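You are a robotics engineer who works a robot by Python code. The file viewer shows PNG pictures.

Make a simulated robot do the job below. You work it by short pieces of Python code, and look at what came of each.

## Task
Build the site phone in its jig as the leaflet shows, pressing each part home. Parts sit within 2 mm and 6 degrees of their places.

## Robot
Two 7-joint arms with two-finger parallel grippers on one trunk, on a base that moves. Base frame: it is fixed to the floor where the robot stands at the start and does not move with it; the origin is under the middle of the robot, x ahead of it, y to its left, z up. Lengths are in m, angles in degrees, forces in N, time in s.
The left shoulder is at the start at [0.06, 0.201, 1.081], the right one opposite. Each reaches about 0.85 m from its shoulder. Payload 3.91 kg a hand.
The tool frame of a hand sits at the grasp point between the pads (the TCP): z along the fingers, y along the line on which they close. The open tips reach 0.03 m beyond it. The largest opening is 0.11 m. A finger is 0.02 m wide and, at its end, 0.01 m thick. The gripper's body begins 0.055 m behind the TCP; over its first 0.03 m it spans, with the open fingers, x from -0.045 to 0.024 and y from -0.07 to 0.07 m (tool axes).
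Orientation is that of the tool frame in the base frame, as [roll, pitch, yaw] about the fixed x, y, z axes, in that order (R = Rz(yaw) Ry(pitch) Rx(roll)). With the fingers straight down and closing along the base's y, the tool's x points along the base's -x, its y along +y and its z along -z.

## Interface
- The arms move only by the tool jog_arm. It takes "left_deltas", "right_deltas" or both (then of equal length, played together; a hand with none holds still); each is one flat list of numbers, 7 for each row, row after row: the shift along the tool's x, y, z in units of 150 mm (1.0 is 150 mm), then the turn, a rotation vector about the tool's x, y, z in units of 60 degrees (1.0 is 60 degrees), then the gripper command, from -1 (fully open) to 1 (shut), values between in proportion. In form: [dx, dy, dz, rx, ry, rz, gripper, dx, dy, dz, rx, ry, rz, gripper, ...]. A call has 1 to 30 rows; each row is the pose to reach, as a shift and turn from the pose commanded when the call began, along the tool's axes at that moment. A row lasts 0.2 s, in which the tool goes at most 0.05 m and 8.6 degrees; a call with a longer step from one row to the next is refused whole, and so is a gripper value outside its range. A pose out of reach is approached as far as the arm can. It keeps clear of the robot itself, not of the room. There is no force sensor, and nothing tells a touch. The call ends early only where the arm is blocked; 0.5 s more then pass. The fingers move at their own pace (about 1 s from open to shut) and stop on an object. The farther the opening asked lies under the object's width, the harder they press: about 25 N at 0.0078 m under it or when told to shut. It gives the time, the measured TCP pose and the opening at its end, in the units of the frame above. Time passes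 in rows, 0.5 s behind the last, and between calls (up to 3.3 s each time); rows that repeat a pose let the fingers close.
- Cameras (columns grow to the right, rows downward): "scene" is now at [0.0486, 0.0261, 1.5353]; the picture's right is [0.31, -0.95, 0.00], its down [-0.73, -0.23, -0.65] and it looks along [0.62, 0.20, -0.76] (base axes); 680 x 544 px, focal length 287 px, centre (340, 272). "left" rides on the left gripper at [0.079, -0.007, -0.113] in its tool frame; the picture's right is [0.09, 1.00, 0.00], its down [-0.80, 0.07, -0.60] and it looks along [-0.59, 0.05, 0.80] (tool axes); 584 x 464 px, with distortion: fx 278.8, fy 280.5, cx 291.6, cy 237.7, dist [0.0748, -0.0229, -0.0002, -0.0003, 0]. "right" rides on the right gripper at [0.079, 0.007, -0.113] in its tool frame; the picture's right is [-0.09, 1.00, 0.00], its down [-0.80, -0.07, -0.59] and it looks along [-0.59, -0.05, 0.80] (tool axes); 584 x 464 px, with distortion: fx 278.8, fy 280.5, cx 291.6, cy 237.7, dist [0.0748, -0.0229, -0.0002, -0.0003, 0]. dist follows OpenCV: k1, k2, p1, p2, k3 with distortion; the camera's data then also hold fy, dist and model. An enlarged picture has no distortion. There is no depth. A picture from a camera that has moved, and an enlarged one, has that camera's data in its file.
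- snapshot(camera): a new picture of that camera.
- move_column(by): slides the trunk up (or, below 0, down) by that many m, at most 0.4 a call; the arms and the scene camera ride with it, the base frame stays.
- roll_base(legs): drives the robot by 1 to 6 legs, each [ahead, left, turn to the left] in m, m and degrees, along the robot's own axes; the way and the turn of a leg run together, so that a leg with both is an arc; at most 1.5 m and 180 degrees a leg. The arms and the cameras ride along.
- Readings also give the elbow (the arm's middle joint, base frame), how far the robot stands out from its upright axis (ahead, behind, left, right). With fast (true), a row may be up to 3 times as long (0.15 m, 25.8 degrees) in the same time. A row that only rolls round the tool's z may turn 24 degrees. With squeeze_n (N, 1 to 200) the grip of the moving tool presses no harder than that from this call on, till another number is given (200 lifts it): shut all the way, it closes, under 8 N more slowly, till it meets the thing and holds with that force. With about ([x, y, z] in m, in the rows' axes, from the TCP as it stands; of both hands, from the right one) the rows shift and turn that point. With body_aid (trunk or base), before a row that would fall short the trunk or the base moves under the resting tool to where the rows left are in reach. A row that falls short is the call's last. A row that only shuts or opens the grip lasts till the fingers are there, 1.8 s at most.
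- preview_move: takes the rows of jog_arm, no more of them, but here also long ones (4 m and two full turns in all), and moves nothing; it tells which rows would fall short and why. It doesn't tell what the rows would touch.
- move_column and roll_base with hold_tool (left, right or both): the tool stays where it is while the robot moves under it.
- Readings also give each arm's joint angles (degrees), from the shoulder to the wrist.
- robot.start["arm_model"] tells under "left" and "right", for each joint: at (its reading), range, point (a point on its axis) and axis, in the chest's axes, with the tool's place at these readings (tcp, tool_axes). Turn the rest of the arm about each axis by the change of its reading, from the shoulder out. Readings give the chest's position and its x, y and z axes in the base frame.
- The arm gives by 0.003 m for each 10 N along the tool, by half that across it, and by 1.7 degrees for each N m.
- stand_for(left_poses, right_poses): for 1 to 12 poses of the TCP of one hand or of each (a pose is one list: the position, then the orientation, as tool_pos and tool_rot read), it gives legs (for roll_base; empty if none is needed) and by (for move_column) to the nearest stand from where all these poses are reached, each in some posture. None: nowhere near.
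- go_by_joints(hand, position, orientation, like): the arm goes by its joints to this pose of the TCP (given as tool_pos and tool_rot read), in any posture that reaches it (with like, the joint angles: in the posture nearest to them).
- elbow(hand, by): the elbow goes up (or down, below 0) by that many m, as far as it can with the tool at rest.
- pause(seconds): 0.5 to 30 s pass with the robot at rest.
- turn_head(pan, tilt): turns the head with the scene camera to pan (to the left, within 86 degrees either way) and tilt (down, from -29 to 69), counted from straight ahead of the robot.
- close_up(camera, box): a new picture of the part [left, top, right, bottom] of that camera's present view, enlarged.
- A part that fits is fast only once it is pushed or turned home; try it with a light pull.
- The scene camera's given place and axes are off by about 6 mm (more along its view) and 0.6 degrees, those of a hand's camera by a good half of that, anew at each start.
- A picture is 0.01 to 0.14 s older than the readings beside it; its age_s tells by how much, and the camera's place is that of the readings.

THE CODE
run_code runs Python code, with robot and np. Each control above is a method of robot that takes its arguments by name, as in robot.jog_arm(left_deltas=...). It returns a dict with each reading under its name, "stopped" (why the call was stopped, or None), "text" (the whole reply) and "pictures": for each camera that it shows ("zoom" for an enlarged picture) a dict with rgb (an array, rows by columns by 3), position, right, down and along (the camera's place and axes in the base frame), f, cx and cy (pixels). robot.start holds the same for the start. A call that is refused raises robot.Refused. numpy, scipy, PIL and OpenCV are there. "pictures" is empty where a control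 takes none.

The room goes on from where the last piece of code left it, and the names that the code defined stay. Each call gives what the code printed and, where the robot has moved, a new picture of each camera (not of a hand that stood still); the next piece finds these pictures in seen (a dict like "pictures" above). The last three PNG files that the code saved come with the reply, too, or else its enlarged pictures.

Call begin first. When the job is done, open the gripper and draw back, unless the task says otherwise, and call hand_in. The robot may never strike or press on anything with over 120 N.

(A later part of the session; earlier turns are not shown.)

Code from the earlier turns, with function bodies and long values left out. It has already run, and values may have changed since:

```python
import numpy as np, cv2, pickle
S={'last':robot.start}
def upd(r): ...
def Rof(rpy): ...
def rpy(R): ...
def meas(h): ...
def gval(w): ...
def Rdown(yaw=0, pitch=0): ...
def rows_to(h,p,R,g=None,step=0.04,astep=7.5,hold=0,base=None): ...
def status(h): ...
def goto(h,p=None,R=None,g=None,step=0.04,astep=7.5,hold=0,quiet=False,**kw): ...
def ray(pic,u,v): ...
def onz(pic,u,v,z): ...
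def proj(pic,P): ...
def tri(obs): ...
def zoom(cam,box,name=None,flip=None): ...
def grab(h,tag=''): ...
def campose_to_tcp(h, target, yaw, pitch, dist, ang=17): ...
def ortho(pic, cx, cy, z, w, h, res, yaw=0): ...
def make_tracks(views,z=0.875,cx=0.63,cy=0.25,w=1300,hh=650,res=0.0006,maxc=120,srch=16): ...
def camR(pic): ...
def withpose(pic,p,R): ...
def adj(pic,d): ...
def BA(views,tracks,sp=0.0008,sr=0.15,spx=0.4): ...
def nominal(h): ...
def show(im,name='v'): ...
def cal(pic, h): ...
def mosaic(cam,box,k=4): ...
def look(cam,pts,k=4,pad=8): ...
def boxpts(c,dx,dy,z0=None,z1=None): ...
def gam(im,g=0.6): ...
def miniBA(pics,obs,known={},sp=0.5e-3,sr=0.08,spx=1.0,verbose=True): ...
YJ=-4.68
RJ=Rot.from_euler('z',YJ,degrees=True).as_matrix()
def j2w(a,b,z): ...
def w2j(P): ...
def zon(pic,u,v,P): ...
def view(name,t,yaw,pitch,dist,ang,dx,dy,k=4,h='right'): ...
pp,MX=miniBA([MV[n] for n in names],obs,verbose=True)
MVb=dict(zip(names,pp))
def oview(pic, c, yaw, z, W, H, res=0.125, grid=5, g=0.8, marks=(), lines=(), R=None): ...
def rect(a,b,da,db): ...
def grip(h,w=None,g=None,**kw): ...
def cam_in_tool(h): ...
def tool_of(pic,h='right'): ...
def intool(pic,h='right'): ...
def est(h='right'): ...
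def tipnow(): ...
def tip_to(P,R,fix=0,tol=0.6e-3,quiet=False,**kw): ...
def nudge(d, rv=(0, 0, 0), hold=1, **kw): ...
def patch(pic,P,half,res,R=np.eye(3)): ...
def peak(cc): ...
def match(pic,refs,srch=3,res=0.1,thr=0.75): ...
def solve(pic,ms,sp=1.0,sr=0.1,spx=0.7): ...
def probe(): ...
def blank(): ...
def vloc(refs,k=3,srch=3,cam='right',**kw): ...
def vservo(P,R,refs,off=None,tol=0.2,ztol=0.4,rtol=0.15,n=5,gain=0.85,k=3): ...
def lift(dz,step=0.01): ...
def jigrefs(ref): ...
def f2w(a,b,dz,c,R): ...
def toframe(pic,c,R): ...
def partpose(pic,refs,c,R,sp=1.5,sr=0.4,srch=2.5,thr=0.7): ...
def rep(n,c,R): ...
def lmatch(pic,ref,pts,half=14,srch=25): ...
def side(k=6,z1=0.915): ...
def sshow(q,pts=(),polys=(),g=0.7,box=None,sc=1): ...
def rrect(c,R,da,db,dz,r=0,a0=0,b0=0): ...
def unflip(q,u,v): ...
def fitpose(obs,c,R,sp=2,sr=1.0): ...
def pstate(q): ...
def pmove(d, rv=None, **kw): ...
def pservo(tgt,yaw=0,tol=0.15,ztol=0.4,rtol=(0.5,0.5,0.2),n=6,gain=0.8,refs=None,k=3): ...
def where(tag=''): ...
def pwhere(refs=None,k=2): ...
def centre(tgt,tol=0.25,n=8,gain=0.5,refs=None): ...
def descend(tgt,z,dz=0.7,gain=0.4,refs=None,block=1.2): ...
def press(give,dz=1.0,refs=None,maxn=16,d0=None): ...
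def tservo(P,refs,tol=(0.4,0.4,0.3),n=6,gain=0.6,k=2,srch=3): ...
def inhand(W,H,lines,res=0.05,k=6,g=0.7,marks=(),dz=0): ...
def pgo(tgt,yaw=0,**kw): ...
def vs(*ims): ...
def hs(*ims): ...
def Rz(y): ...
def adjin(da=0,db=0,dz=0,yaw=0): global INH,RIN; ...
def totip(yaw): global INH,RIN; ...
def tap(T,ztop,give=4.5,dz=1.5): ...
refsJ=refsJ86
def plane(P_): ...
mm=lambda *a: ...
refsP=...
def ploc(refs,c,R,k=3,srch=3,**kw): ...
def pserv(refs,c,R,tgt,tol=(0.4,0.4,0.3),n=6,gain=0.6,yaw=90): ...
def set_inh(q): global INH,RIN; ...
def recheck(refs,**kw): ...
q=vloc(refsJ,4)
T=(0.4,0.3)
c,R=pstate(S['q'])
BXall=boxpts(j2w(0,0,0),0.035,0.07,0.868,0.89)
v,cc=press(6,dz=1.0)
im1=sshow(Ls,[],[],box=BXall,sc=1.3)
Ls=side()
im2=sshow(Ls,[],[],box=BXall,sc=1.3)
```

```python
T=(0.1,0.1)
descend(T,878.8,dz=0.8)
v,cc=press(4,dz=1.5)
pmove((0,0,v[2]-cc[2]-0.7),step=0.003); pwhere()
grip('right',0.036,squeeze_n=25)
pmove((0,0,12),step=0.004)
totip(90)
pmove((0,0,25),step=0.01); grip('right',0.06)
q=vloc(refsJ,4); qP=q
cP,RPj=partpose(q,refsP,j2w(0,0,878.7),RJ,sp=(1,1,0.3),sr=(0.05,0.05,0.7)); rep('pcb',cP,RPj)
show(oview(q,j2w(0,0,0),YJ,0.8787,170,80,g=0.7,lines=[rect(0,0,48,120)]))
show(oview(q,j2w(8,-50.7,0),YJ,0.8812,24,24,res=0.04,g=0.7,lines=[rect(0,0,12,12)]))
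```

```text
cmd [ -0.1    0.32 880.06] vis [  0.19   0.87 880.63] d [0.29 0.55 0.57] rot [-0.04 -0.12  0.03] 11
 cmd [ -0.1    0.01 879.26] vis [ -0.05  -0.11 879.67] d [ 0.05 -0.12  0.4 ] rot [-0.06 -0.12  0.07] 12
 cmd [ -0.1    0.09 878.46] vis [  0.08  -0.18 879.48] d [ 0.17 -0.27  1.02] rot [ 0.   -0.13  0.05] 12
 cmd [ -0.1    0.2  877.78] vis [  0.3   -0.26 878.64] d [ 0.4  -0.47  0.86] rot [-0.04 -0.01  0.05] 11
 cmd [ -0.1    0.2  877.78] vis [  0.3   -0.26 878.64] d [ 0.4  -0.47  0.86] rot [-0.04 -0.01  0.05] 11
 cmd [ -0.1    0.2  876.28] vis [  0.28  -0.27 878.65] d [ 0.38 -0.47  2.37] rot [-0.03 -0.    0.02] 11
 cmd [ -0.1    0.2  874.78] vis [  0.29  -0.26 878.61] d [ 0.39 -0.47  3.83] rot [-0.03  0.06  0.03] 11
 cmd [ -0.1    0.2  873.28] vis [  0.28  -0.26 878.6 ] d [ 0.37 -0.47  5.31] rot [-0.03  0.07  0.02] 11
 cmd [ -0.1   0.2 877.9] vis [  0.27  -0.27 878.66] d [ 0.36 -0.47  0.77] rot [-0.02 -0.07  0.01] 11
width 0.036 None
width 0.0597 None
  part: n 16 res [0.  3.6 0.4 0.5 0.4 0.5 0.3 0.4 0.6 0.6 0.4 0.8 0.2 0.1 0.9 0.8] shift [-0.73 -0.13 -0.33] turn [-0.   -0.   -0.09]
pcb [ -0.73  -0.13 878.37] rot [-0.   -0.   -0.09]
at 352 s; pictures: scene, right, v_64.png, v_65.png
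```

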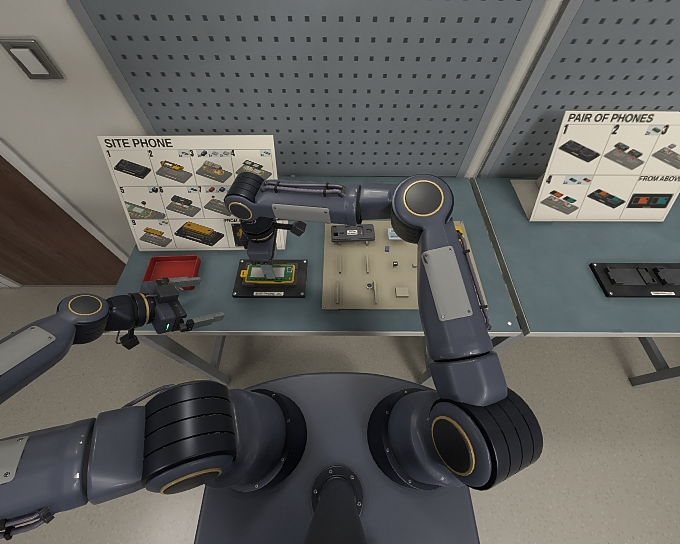

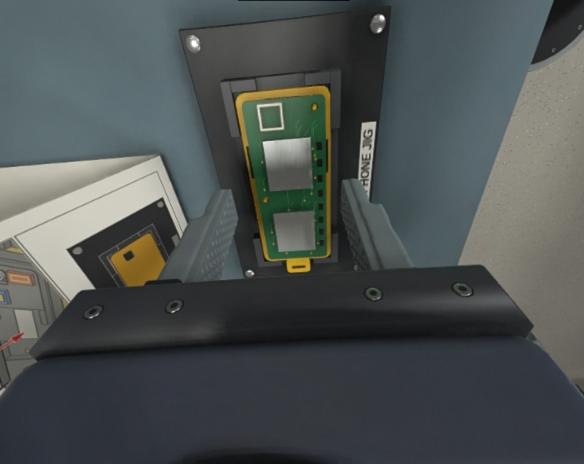

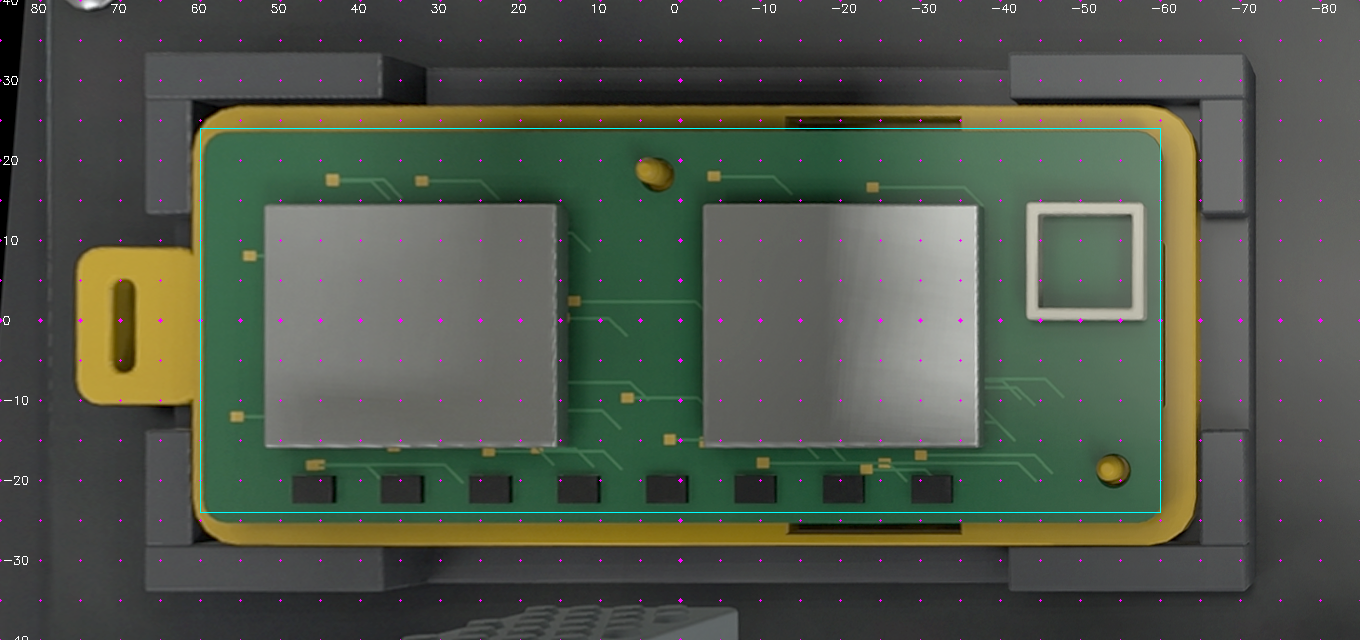

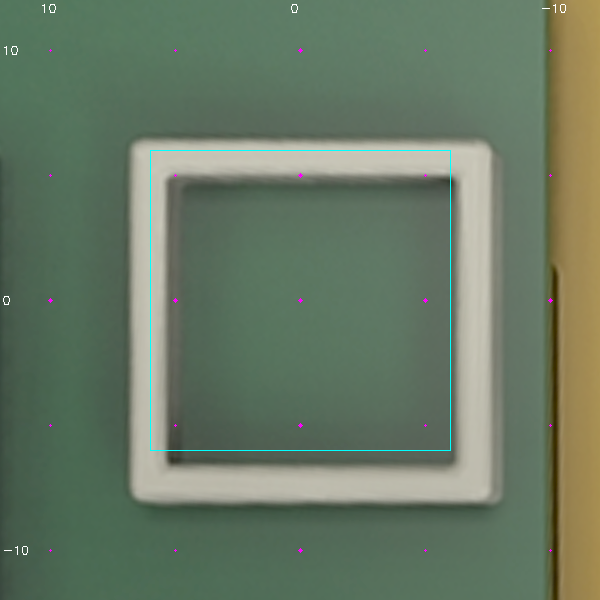

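```python
lift(0.03,0.02)
CC=MX['lens'].copy()
P,R=campose_to_tcp('right',CC,85,-35,0.21,27); print(P)
tip_to([0.62,0.15,0.96],Rdown(85),quiet=True)
r=goto('right',P+[0,0,0.03],R,quiet=True)
r=goto('right',P,R,hold=2,step=0.02)
Ca=look('right',boxpts(CC,0.03,0.03,0.855,0.88),6); 
r=goto('right',P+[0,0,0.03],R,quiet=True)
grip('right',0.03)
tip_to([CC[0],CC[1],0.895],Rdown(85.3),hold=2)
Cb=mosaic('right',[130,0,450,275],3); Cc=look('right',boxpts(CC,0.015,0.015),6)
show(hs(gam(Ca['rgb'],0.6),gam(Cc['rgb'],0.6))); show(gam(Cb['rgb'],0.7))
```

```text
[0.6281 0.0648 0.9257]
right pos [0.6258 0.0646 0.9259] rot [-179.8, 35.0, -95.0] w 0.0597 err mm [-2.3307 -0.2241  0.248 ] stop None
width 0.0302 None
 tip [624.8 121.4 896. ] err [ 1.2 -0.3 -1. ] rot err [ 0.05 -0.13  0.12]
at 361 s; pictures: scene, right, v_66.png, v_67.png
```

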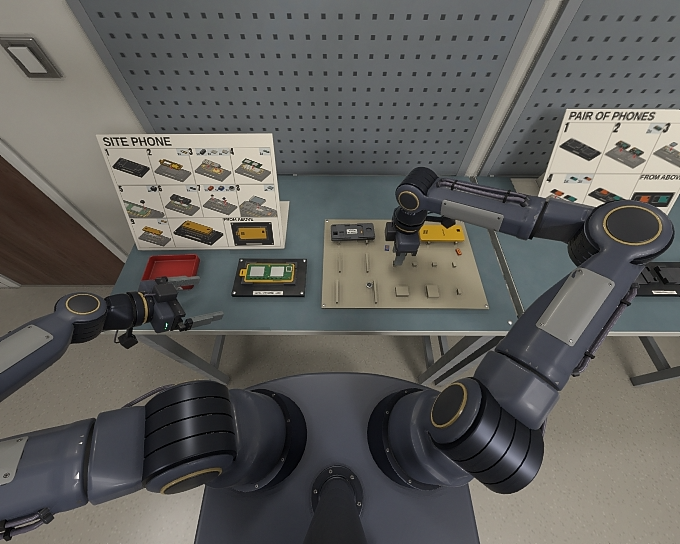

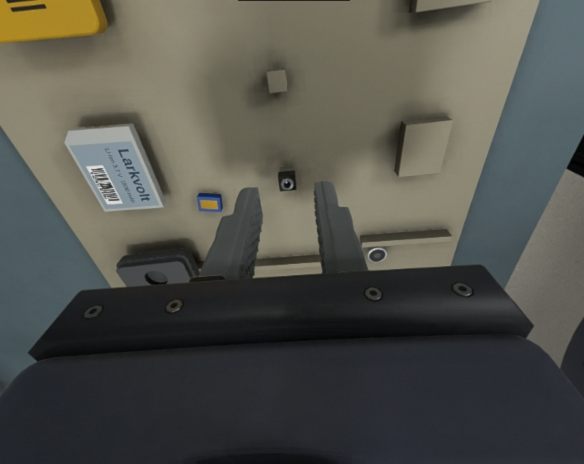

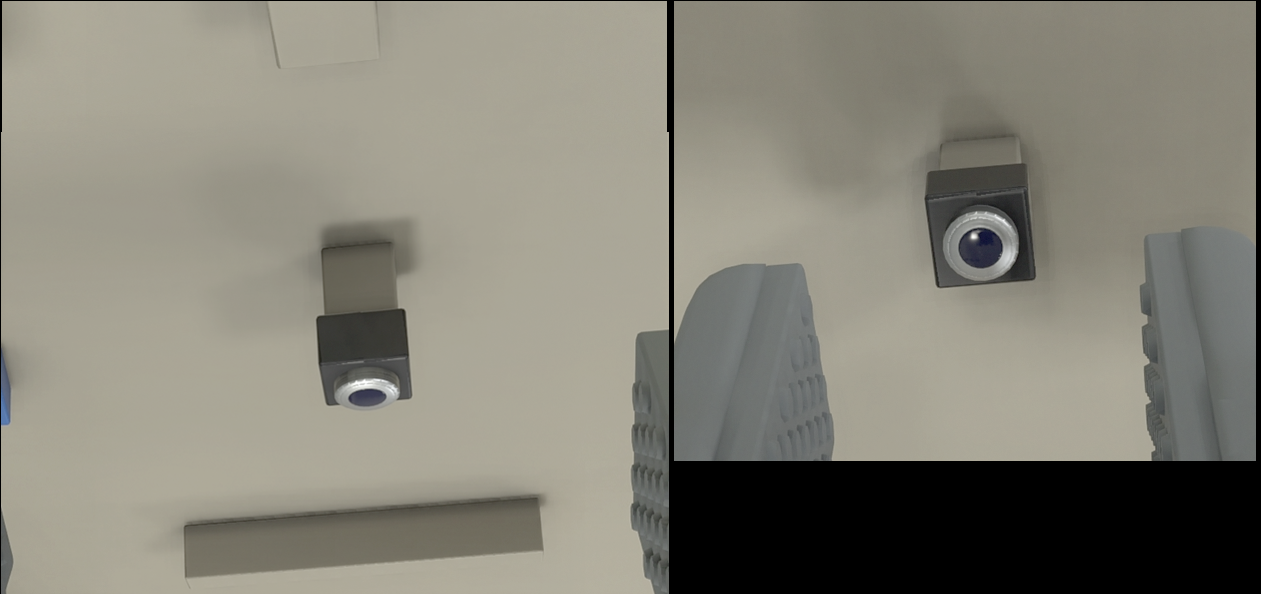

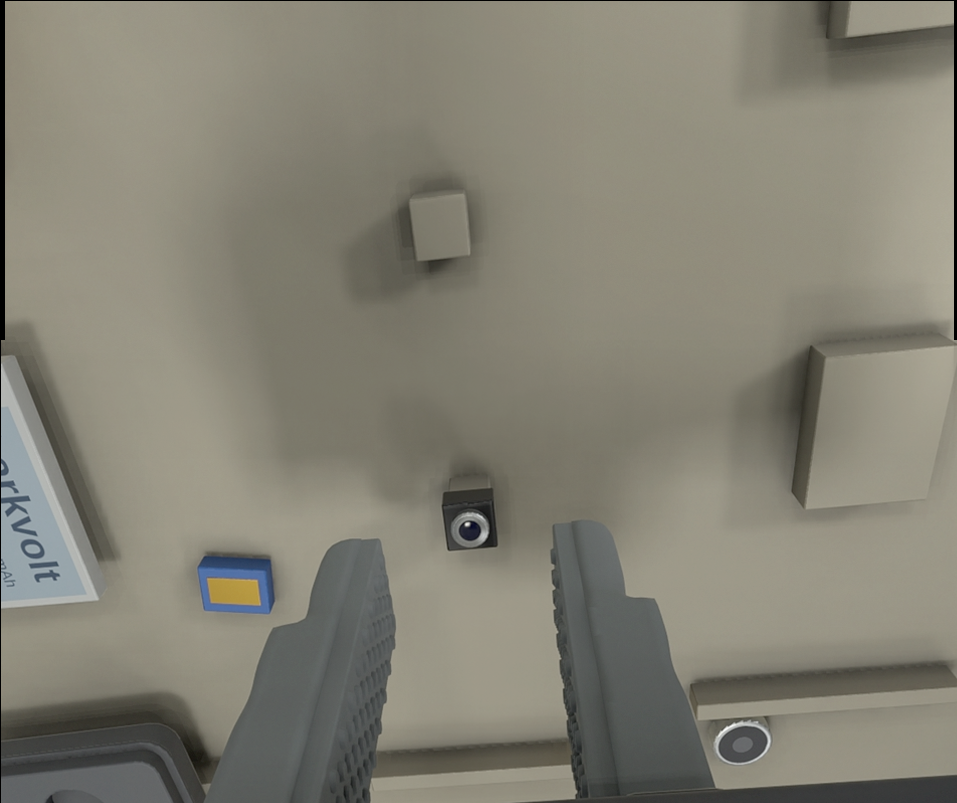

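```python
obs=dict(RF={0:(319,363),1:(443,505),2:(1229,113),3:(332,372)},RN={0:(408,357),1:(494,501),2:(1234,38),3:(315,313)},LN={0:(412,398),1:(497,546),2:(1297,31),3:(364,309)},LF={0:(327,405),1:(447,550),2:(1289,107)},
lens={0:(367,397),1:(470,530)},BRN={1:(259,579)},BLN={1:(260,605)},BLF={1:(210,604)},BRF={1:(208,577)},spk={1:(743,744)},pLF={0:(278,68),1:(417,260)},pLN={0:(379,59),1:(470,254)})
(Cab,Cbb,_,_),CX=miniBA([Ca,Cb,MVb['Rtop'],MVb['Ltop']],obs,known={k:MX[k] for k in('lens','BRN','BLN','BLF','BRF','spk')},sp=[.6e-3,.6e-3]+[.05e-3]*2,sr=[.08,.08]+[.01]*2)
CC=np.mean([CX[k] for k in('RF','RN','LN','LF')],0); print(CC,zon(Cab,317,317,CX['RF']))
Ccb=withpose(Cc,Cbb['position'],camR(Cbb)); CY=-4.7
show(hs(*[oview(q_,CC,CY,CC[2],20,20,res=0.04,g=0.55,lines=[rect(0,0,10.6,10.6)]) for q_ in(Ccb,MVb['Rtop'])]))
```

```text
pose corr [[-0.2  -1.58 -0.19  1.13 -0.59  0.01]
 [-0.96 -0.61 -0.78  0.5  -0.45 -1.22]
 [-0.01 -0.03 -0.02  0.11 -0.02 -0.06]
 [ 0.01  0.01  0.01 -0.03  0.05  0.01]]
RF [631.  115.5 872.3] res [0.7 0.6 1.9 1.5]
RN [620.4 116.4 872.3] res [0.5 1.  2.  1. ]
LN [621.2 126.6 872.4] res [0.8 0.7 0.6 0.6]
LF [632.  126.3 872.1] res [1.  1.4 0.9]
lens [626.  121.1 874.3] res [1.4 0.7]
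BRN [679.  130.8 861.9] res [1.4]
BLN [680.6 137.6 861.6] res [1.]
BLF [692.  134.9 862.5] res [0.7]
BRF [690.4 128.2 862.6] res [1.9]
spk [566.3 201.  862.3] res [0.4]
pLF [626.8  70.4 865.8] res [0.  0.1]
pLN [617.1  71.  866. ] res [0.3 0.6]
[0.6261 0.1212 0.8723] [0.631  0.1155 0.8659]
at 361 s; pictures: v_68.png
```

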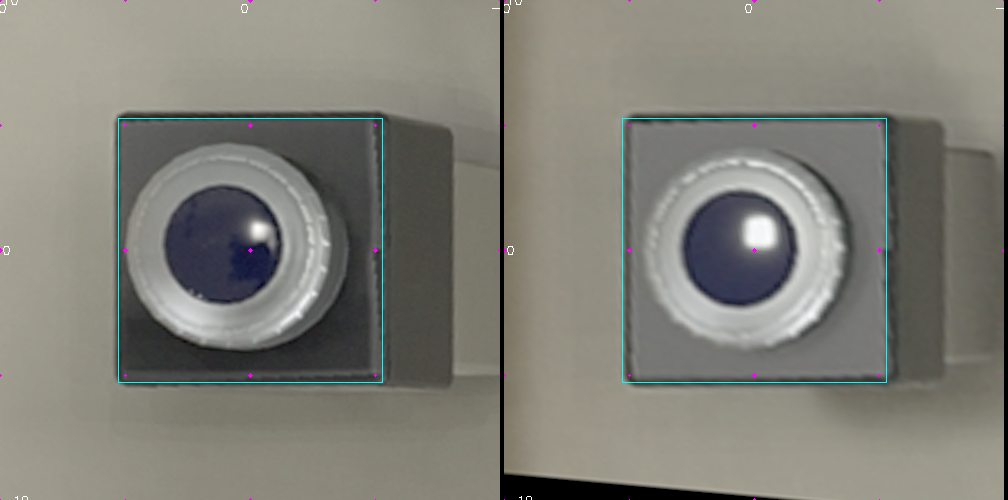

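```python
CC=CC+Rz(CY)@mm(0.05,0.1,0)
refsC=[(Cbb,CX[k],2) for k in('LF','LN')]+[(Cbb,MX['lens'],4.5),(Cbb,MX['spk'],6)]+[(Cbb,MX[k],2.5) for k in('BRN','BLN','BLF','BRF')]+[(Cbb,CX[k],3) for k in('pLF','pLN')]+[(Cbb,onz(Cbb,u,v,0.866),3) for u,v in[(410,200),(466,196),(822,356),(805,507),(926,498)]]
grip('right',0.022)
tip_to([CC[0],CC[1],0.879],Rdown(90+CY),step=0.01,hold=2)
q=tservo([CC[0],CC[1],0.878],refsC,tol=(0.6,0.7,1.2))
q=tservo([CC[0],CC[1],0.8692],refsC,tol=(0.35,0.6,0.3),n=8)
r=grip('right',0.003,squeeze_n=18)
q=vloc(refsC[3:],3); pt,Rt=tool_of(q)
INH=Rt.T@(CC-pt); RIN=Rt.T@Rz(CY); print(INH*1e3)
lift(0.008,0.003); lift(0.02,0.01)
show(inhand(24,24,[rect(0,0,11,11)],res=0.04,g=0.55))
```

```text
width 0.0219 None
 tip [625.3 122.4 879.3] err [ 0.9 -1.1 -0.3] rot err [ 0.03 -0.15  0.06]
 tip [625.16 121.01 879.81] err [ 1.04  0.28 -1.81] rpy [ 0.14  0.12 85.21] n 14 res 0.14
 tip [626.15 121.35 879.07] err [ 0.05 -0.06 -1.07] rpy [ 0.22  0.09 85.24] n 14 res 0.15
 tip [626.15 121.36 879.07] err [ 0.05 -0.06 -9.87] rpy [ 0.21  0.09 85.24] n 14 res 0.16
 tip [625.9  121.38 869.71] err [ 0.3  -0.08 -0.51] rpy [ 0.2   0.04 85.24] n 14 res 0.14
 tip [626.84 121.73 869.3 ] err [-0.63 -0.43 -0.1 ] rpy [ 0.21  0.12 85.22] n 14 res 0.19
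 tip [626.58 121.09 868.75] err [-0.37  0.21  0.45] rpy [ 0.23  0.14 85.22] n 14 res 0.23
 tip [626.49 120.74 869.16] err [-0.29  0.56  0.04] rpy [ 0.21  0.15 85.2 ] n 14 res 0.18
width 0.0101 None
[-1.003   0.3216 26.2547]
at 370 s; pictures: scene, right, v_69.png
```

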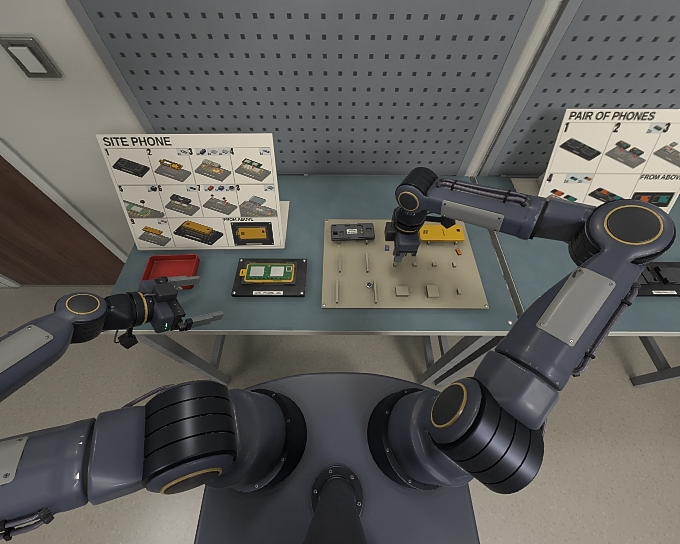

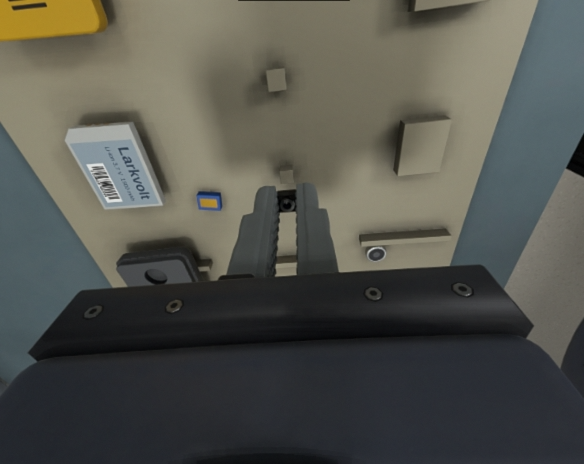

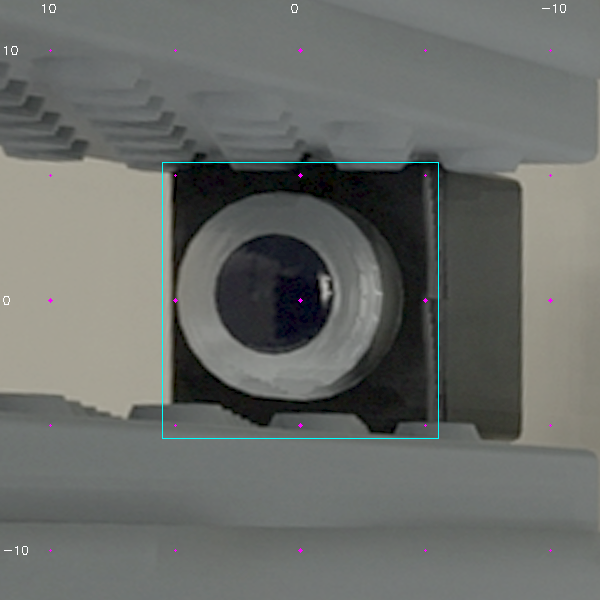

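```python
adjin(0.05,-0.12)
lift(0.03,0.015)
pgo((7.2,-51,925))
pgo((7.2,-51,895),hold=2,step=0.01)
v,cc=pwhere(k=3)
pmove((7.2-v[0],-51-v[1],891-v[2]),step=0.003)
v,cc=pwhere(k=3)
q=vloc(refsJ,4); c,R=pstate(q)
q6=look('right',boxpts(j2w(7,-51,882),0.015,0.015),6); q6=withpose(q6,q['position'],camR(q))
BX=boxpts(j2w(7,-51,0),0.018,0.018,0.876,0.897)
Ls=side()
show(hs(oview(q6,j2w(7.2,-51,0),YJ,0.8809,26,26,res=0.04,g=0.6,lines=[rect(0,0,11.5,11.5),rect(0,0,14.6,14.6)]),sshow(Ls,[],[rrect(c,R,11,11,-6.5),rrect(j2w(7.2,-51,880.9),RJ,14.6,14.6,0)],box=BX,sc=3.5)))
```

```text
cmd [  7.2 -51.  895. ] vis [  6.51 -51.16 894.88] d [-0.69 -0.16 -0.12] rot [0.15 0.03 0.01] 10
 cmd [  7.89 -50.84 891.12] vis [  7.17 -51.23 891.57] d [-0.72 -0.39  0.45] rot [0.11 0.08 0.03] 9
at 376 s; pictures: scene, right, v_70.png
```

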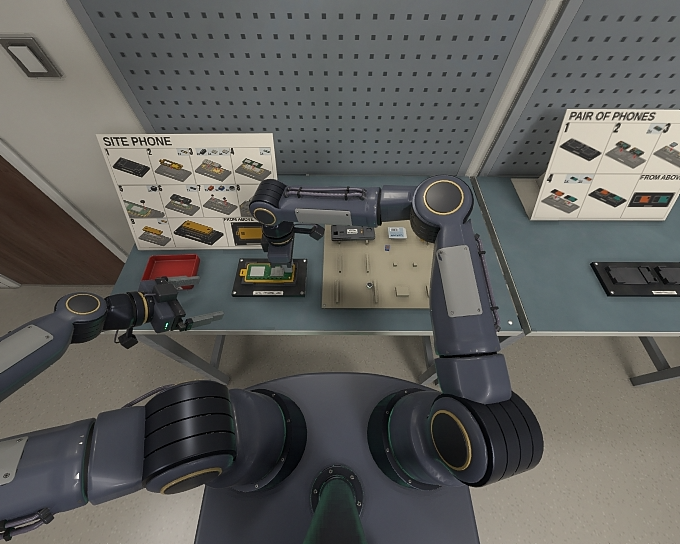

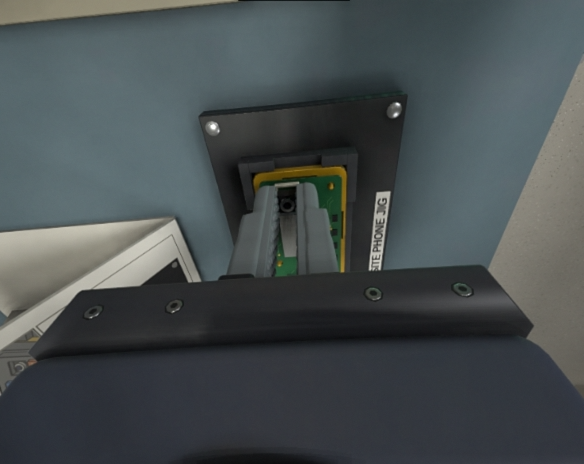

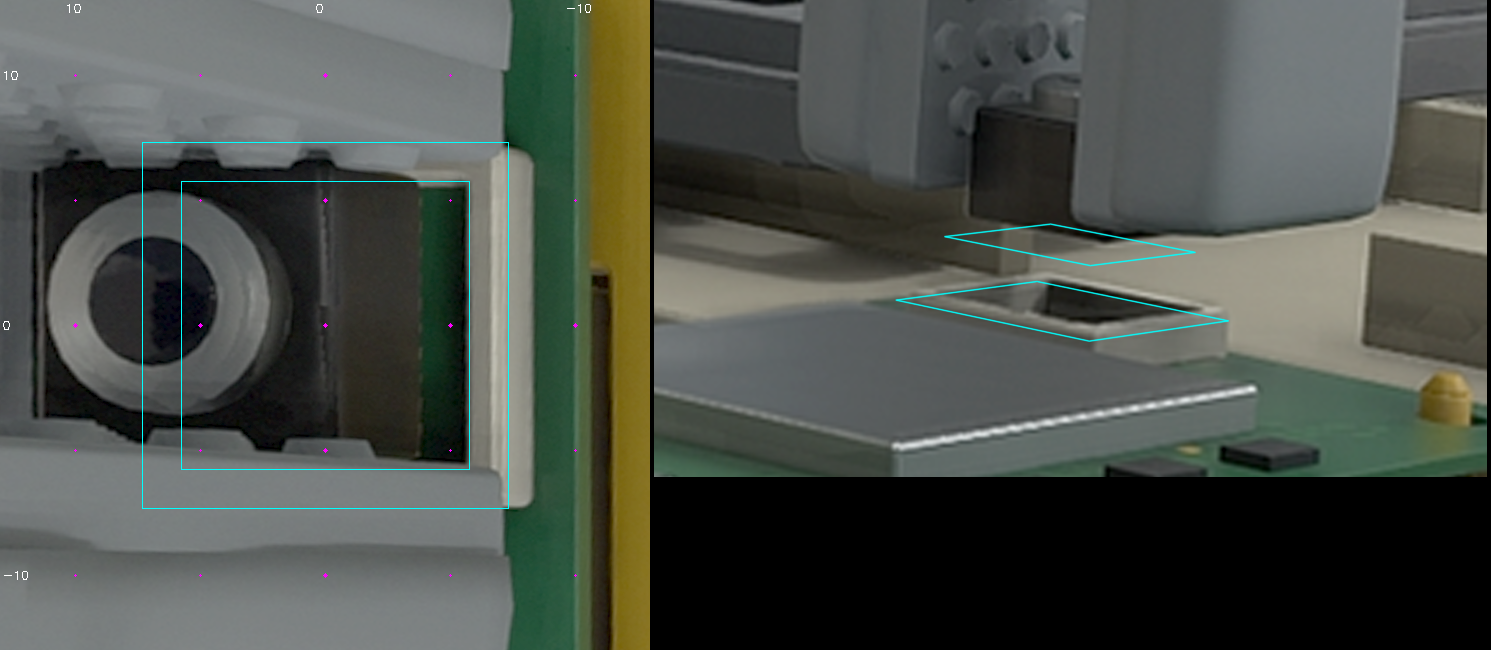

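```python
adjin(0,-0.4,0.8)
T=(7.15,-50.95)
descend(T,889.3,dz=1.0)
centre(T,tol=0.25,n=6)
descend(T,887.9,dz=0.7)
def sockview():
    q=vloc(refsJ,3); c,R=pstate(q)
    q6=look('right',boxpts(j2w(7,-51,882),0.015,0.015),6); q6=withpose(q6,q['position'],camR(q))
    Ls=side()
    return hs(oview(q6,j2w(7.2,-51,0),YJ,0.8809,26,22,res=0.04,g=0.6),sshow(Ls,[f2w(a,b,-6.5,c,R) for a,b in[(5.5,5.5),(-5.5,5.5)]]+[j2w(7.2+a,-51+b,880.9) for a,b in[(7.3,7.3),(-7.3,7.3),(-7.3,-7.3)]],box=BX,sc=3.5))
show(sockview())
```

```text
cmd [  7.89 -51.24 891.92] vis [  7.15 -51.59 892.45] d [-0.74 -0.35  0.53] rot [0.11 0.08 0.02] 11
 cmd [  7.89 -50.98 890.92] vis [  8.13 -50.69 891.69] d [0.24 0.29 0.76] rot [ 0.13  0.04 -0.02] 11
 cmd [  7.5  -51.08 889.92] vis [  7.02 -50.77 890.46] d [-0.48  0.32  0.54] rot [0.18 0.05 0.03] 9
 cmd [  7.5  -51.08 888.92] vis [  7.39 -50.85 889.49] d [-0.1   0.23  0.57] rot [0.14 0.06 0.01] 12
 cmd [  7.5  -51.08 888.92] vis [  7.39 -50.85 889.49] d [-0.1   0.23  0.56] rot [0.14 0.06 0.01] 12
 cmd [  7.5  -51.08 888.92] vis [  7.39 -50.85 889.49] d [-0.11  0.24  0.57] rot [0.14 0.06 0.01] 12
 cmd [  7.4  -51.08 888.22] vis [  7.2  -50.91 889.52] d [-0.2   0.17  1.29] rot [0.15 0.04 0.01] 12
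 cmd [  7.4  -51.08 887.52] vis [  7.11 -50.94 888.24] d [-0.29  0.14  0.72] rot [0.2  0.07 0.05] 11
 cmd [  7.4  -51.08 887.18] vis [  6.98 -51.07 887.5 ] d [-0.42  0.02  0.33] rot [0.22 0.   0.01] 10
at 379 s; pictures: scene, right, v_71.png
```

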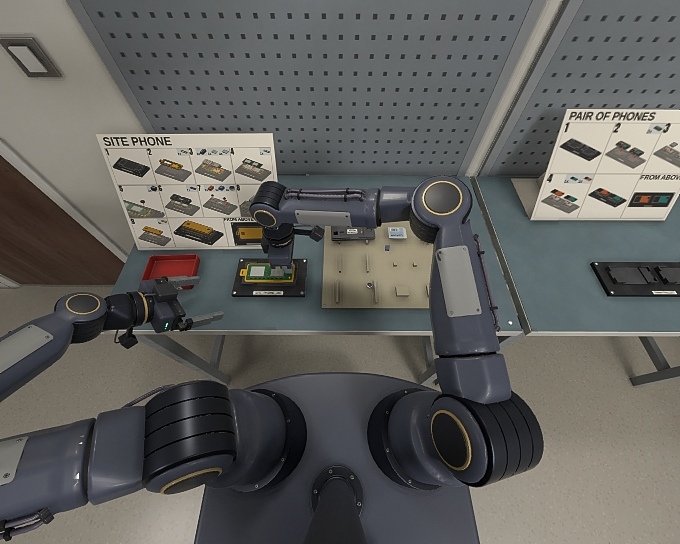

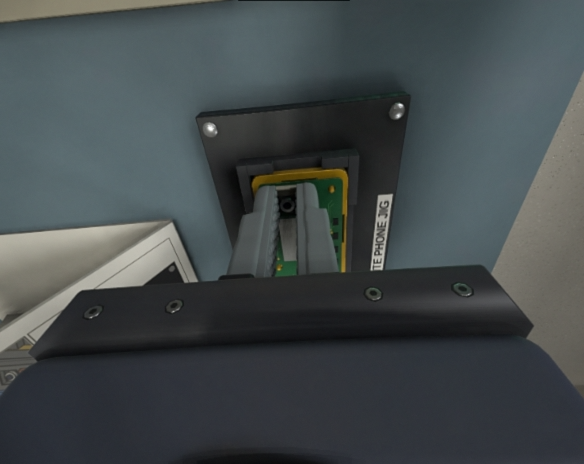

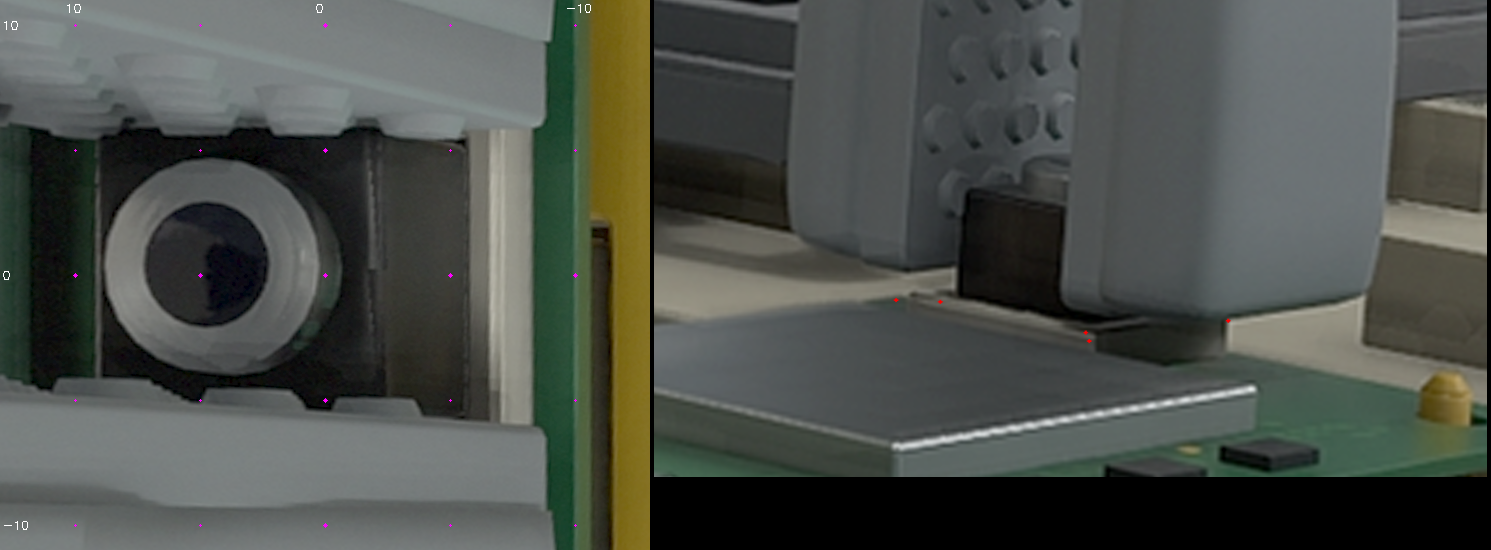

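```python
T=(7.1,-50.85)
pmove((0.05,0.2,-0.3))
ok=descend(T,885.8,dz=0.7)
if ok: v,cc=press(5,dz=0.8)
show(sockview())
```

```text
cmd [  7.45 -50.88 886.88] vis [  7.93 -50.19 887.27] d [0.48 0.69 0.4 ] rot [0.19 0.03 0.02] 11
 cmd [  7.12 -51.15 886.18] vis [  7.64 -51.19 886.36] d [ 0.52 -0.04  0.18] rot [0.23 0.03 0.05] 10
 cmd [  6.9  -51.01 885.62] vis [  7.43 -50.69 886.16] d [0.53 0.32 0.54] rot [0.25 0.05 0.04] 11
 cmd [  6.77 -51.01 885.26] vis [  6.93 -50.74 885.96] d [0.16 0.27 0.71] rot [ 0.29 -0.06  0.03] 11
 cmd [  6.77 -51.01 885.26] vis [  6.93 -50.76 885.95] d [0.16 0.25 0.7 ] rot [ 0.3  -0.06  0.03] 11
 cmd [  6.77 -51.01 884.46] vis [  6.82 -50.74 885.9 ] d [0.06 0.27 1.44] rot [ 0.26 -0.03  0.03] 11
 cmd [  6.77 -51.01 883.66] vis [  6.82 -50.75 885.86] d [0.06 0.26 2.21] rot [ 0.28 -0.    0.05] 11
 cmd [  6.77 -51.01 882.86] vis [  6.82 -50.74 885.88] d [0.05 0.27 3.02] rot [0.26 0.   0.04] 11
 cmd [  6.77 -51.01 882.06] vis [  6.83 -50.75 885.85] d [0.06 0.26 3.79] rot [0.26 0.01 0.05] 11
 cmd [  6.77 -51.01 881.26] vis [  6.82 -50.75 885.84] d [0.06 0.26 4.59] rot [ 0.27 -0.01  0.05] 11
 cmd [  6.77 -51.01 880.46] vis [  6.82 -50.74 885.83] d [0.05 0.27 5.37] rot [ 0.27 -0.02  0.05] 11
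 cmd [  6.77 -51.01 879.66] vis [  6.81 -50.75 885.8 ] d [0.05 0.26 6.15] rot [ 0.28 -0.04  0.05] 11
at 385 s; pictures: scene, v_72.png
```

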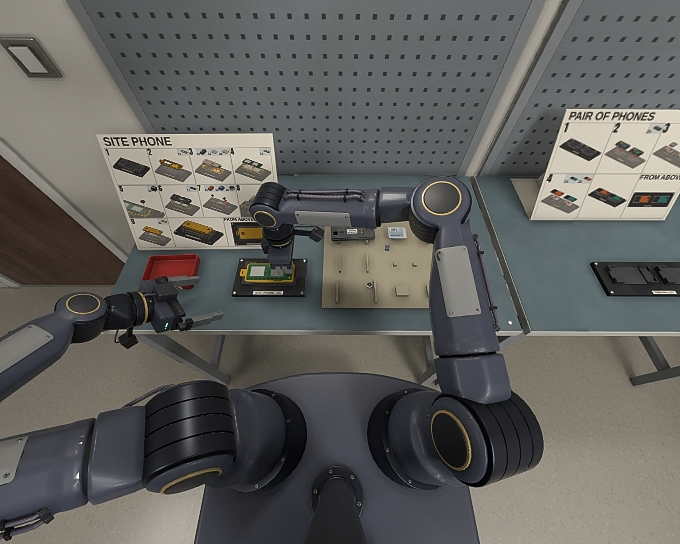

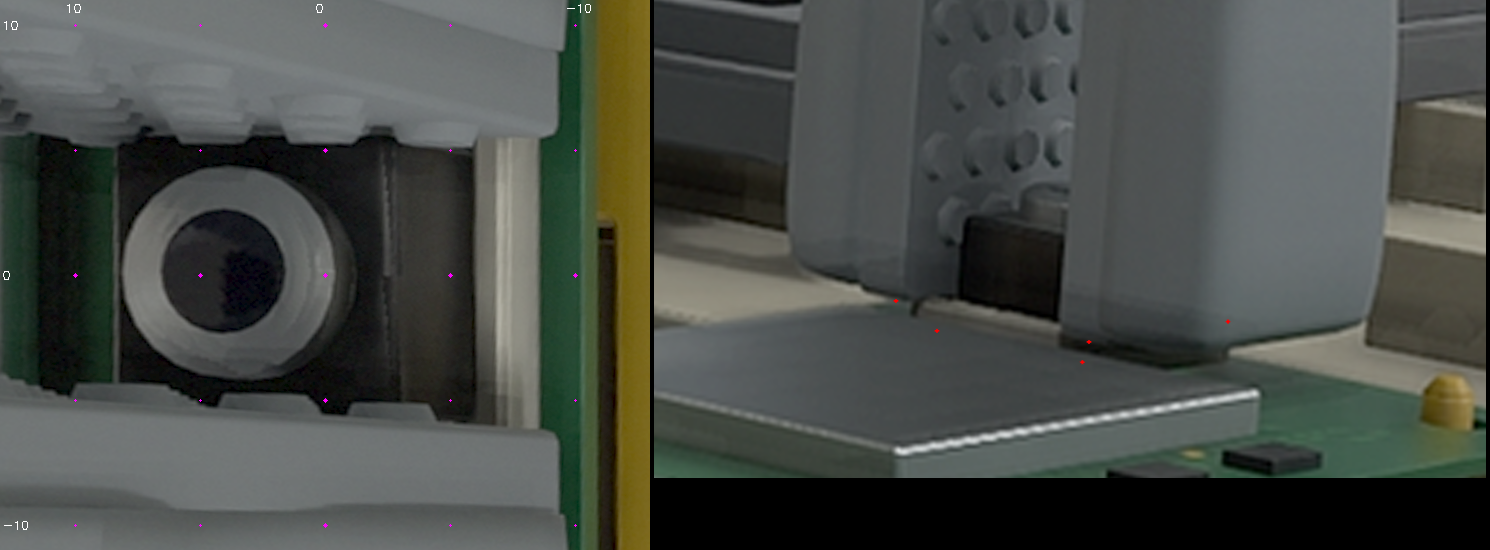

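```python
pmove((0,0,5.6),step=0.003); pwhere()
grip('right',0.018,squeeze_n=25)
pmove((0,0,12),step=0.004)
totip(90)
show(sockview())
```

```text
cmd [  6.77 -51.01 885.26] vis [  6.83 -50.8  885.86] d [0.06 0.21 0.61] rot [0.29 0.05 0.02] 11
width 0.0184 None
at 388 s; pictures: scene, right, v_73.png
```

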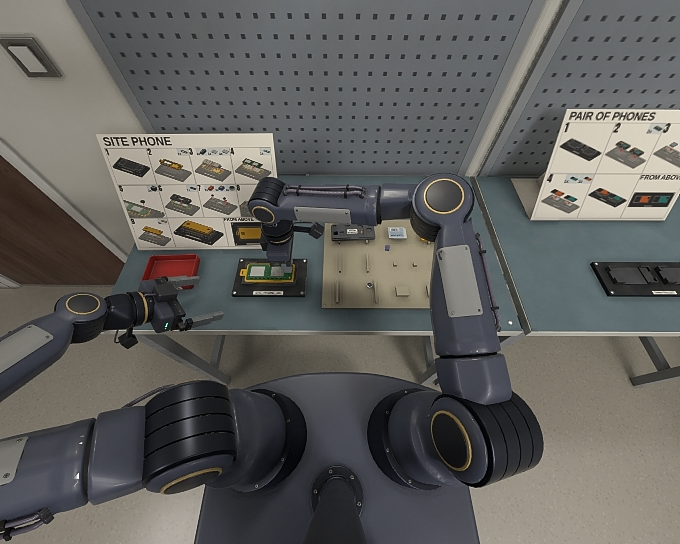

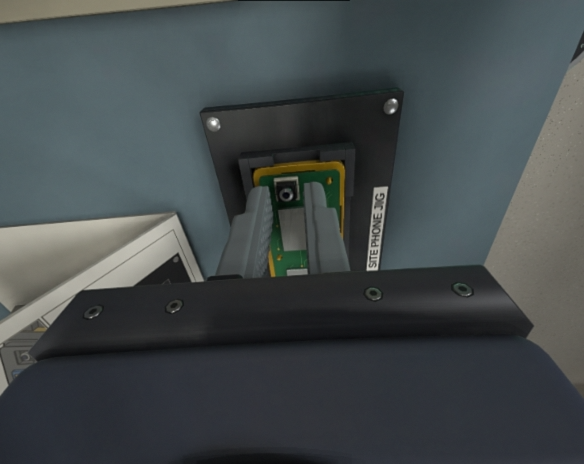

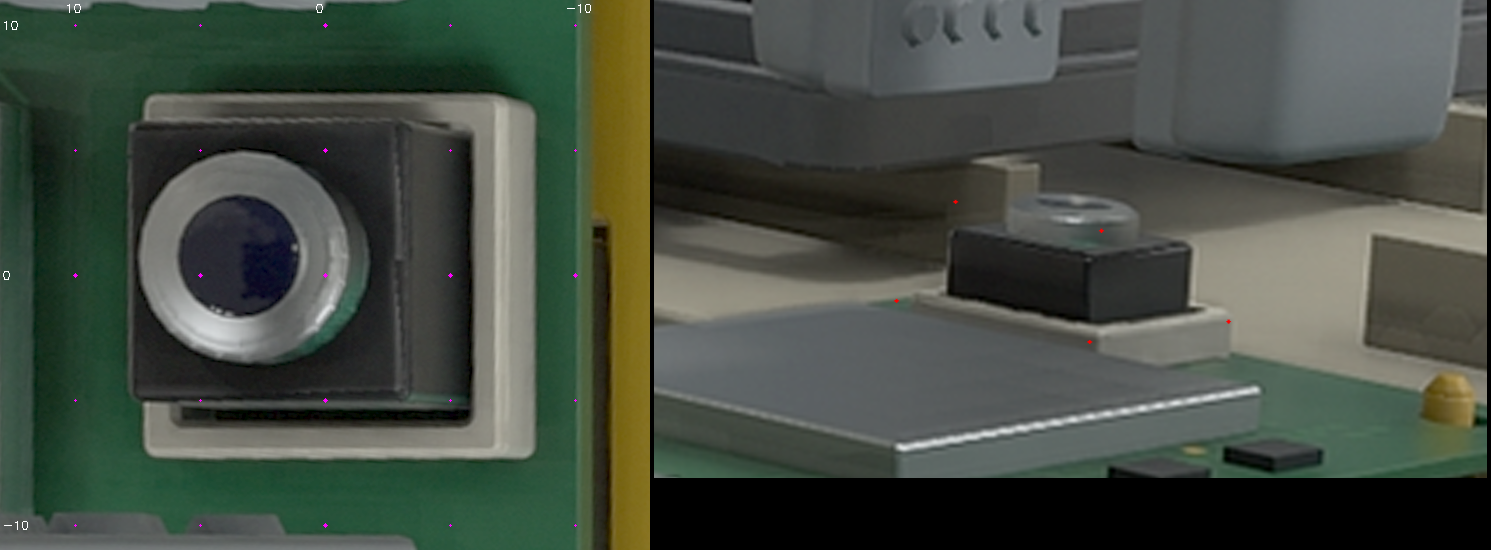

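```python
grip('right',g=1.0)
v,cc=tap(T,888,give=6,dz=1.0)
pmove((0,0,12),step=0.004)
grip('right',0.018)
show(sockview())
```

```text
width 0.0 None
 cmd [  6.69 -51.51 893.42] vis [  6.46 -51.35 894.14] d [-0.24  0.16  0.72] rot [-0.28  0.02 -0.06] 10
 cmd [  7.34 -51.01 889.28] vis [  7.45 -51.43 889.34] d [ 0.11 -0.42  0.06] rot [-0.28  0.01 -0.02] 10
 cmd [  7.34 -51.01 888.28] vis [  7.39 -50.88 888.84] d [0.05 0.13 0.56] rot [-0.3   0.04 -0.04] 11
 cmd [  7.34 -51.01 887.28] vis [  7.33 -50.42 888.43] d [-0.01  0.59  1.15] rot [-0.3   0.   -0.02] 11
 cmd [  7.34 -51.01 886.28] vis [  7.56 -50.42 888.02] d [0.22 0.59 1.74] rot [-0.25  0.03 -0.03] 10
 cmd [  7.34 -51.01 885.28] vis [  7.65 -50.41 887.95] d [0.31 0.61 2.67] rot [-0.1   0.04  0.01] 12
 cmd [  7.34 -51.01 884.28] vis [  7.64 -50.41 887.92] d [0.3  0.6  3.64] rot [ 0.01 -0.04  0.02] 11
 cmd [  7.34 -51.01 883.28] vis [  7.65 -50.41 887.89] d [0.31 0.61 4.61] rot [ 0.04 -0.07  0.01] 11
 cmd [  7.34 -51.01 882.28] vis [  7.68 -50.32 887.98] d [0.34 0.69 5.7 ] rot [-0.14 -0.11 -0.05] 12
 cmd [  7.34 -51.01 881.28] vis [  7.6  -50.37 887.99] d [0.26 0.64 6.71] rot [-0.19 -0.2  -0.08] 11
width 0.0178 None
at 396 s; pictures: scene, v_74.png
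```

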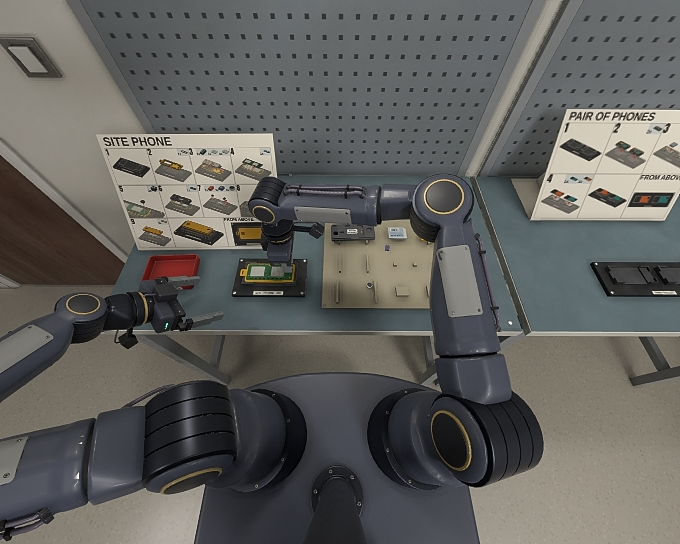

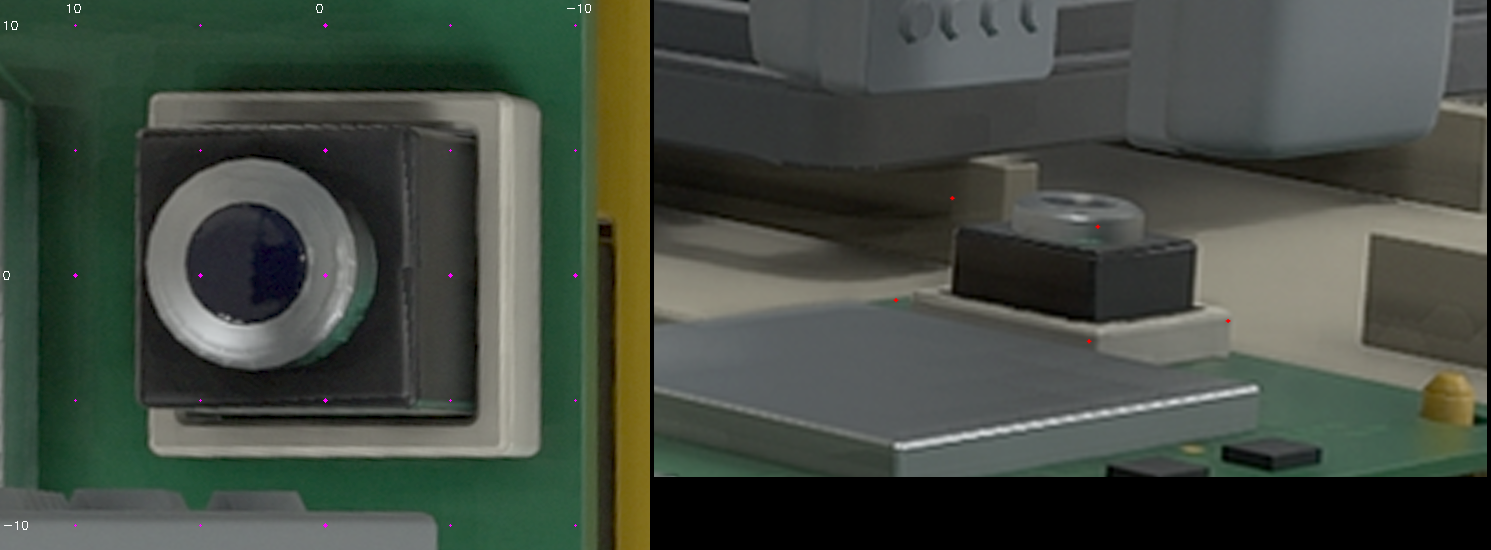

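```python
T=(7.2,-51.0)
v,cc=pwhere(); pmove((T[0]-v[0],T[1]-v[1],885-v[2]),step=0.004)
descend(T,883,dz=1.0); centre(T,tol=0.3,n=4)
grip('right',0.003,squeeze_n=6)
BX2=boxpts(j2w(0,-51,0),0.03,0.018,0.872,0.892)
Ls=side(); im1=sshow(Ls,box=BX2,sc=2.5)
pmove((0,0,1.6),step=0.001); pwhere()
Ls=side(); im2=sshow(Ls,box=BX2,sc=2.5)
show(hs(im1,im2))
```

```text
cmd [  7.34 -51.01 893.28] vis [  7.35 -51.96 893.84] d [ 0.01 -0.95  0.56] rot [-0.25  0.06 -0.02] 11
 cmd [  7.19 -50.05 884.44] vis [  7.83 -50.94 884.85] d [ 0.64 -0.88  0.41] rot [-0.39  0.11 -0.01] 12
 cmd [  6.93 -50.05 883.44] vis [  7.78 -51.09 883.85] d [ 0.85 -1.04  0.41] rot [-0.33  0.09 -0.02] 12
 cmd [  6.7  -50.05 882.59] vis [  6.73 -50.39 882.34] d [ 0.02 -0.33 -0.25] rot [-0.27 -0.04 -0.02] 11
 cmd [  6.7  -50.05 882.59] vis [  6.75 -50.37 882.33] d [ 0.05 -0.31 -0.26] rot [-0.28 -0.02 -0.01] 12
 cmd [  6.93 -50.37 882.59] vis [  6.51 -50.89 882.35] d [-0.41 -0.52 -0.24] rot [-0.28 -0.04 -0.05] 11
 cmd [  7.27 -50.43 882.59] vis [  6.47 -50.88 882.33] d [-0.8  -0.45 -0.26] rot [-0.28 -0.04 -0.04] 11
 cmd [  7.64 -50.49 882.59] vis [  7.47 -50.97 882.46] d [-0.17 -0.48 -0.13] rot [-0.29  0.06 -0.04] 10
width 0.0106 None
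 cmd [  7.64 -50.49 884.19] vis [  7.25 -50.22 883.46] d [-0.38  0.26 -0.73] rot [-0.49 -0.01 -0.01] 11
at 403 s; pictures: scene, right, v_75.png
```

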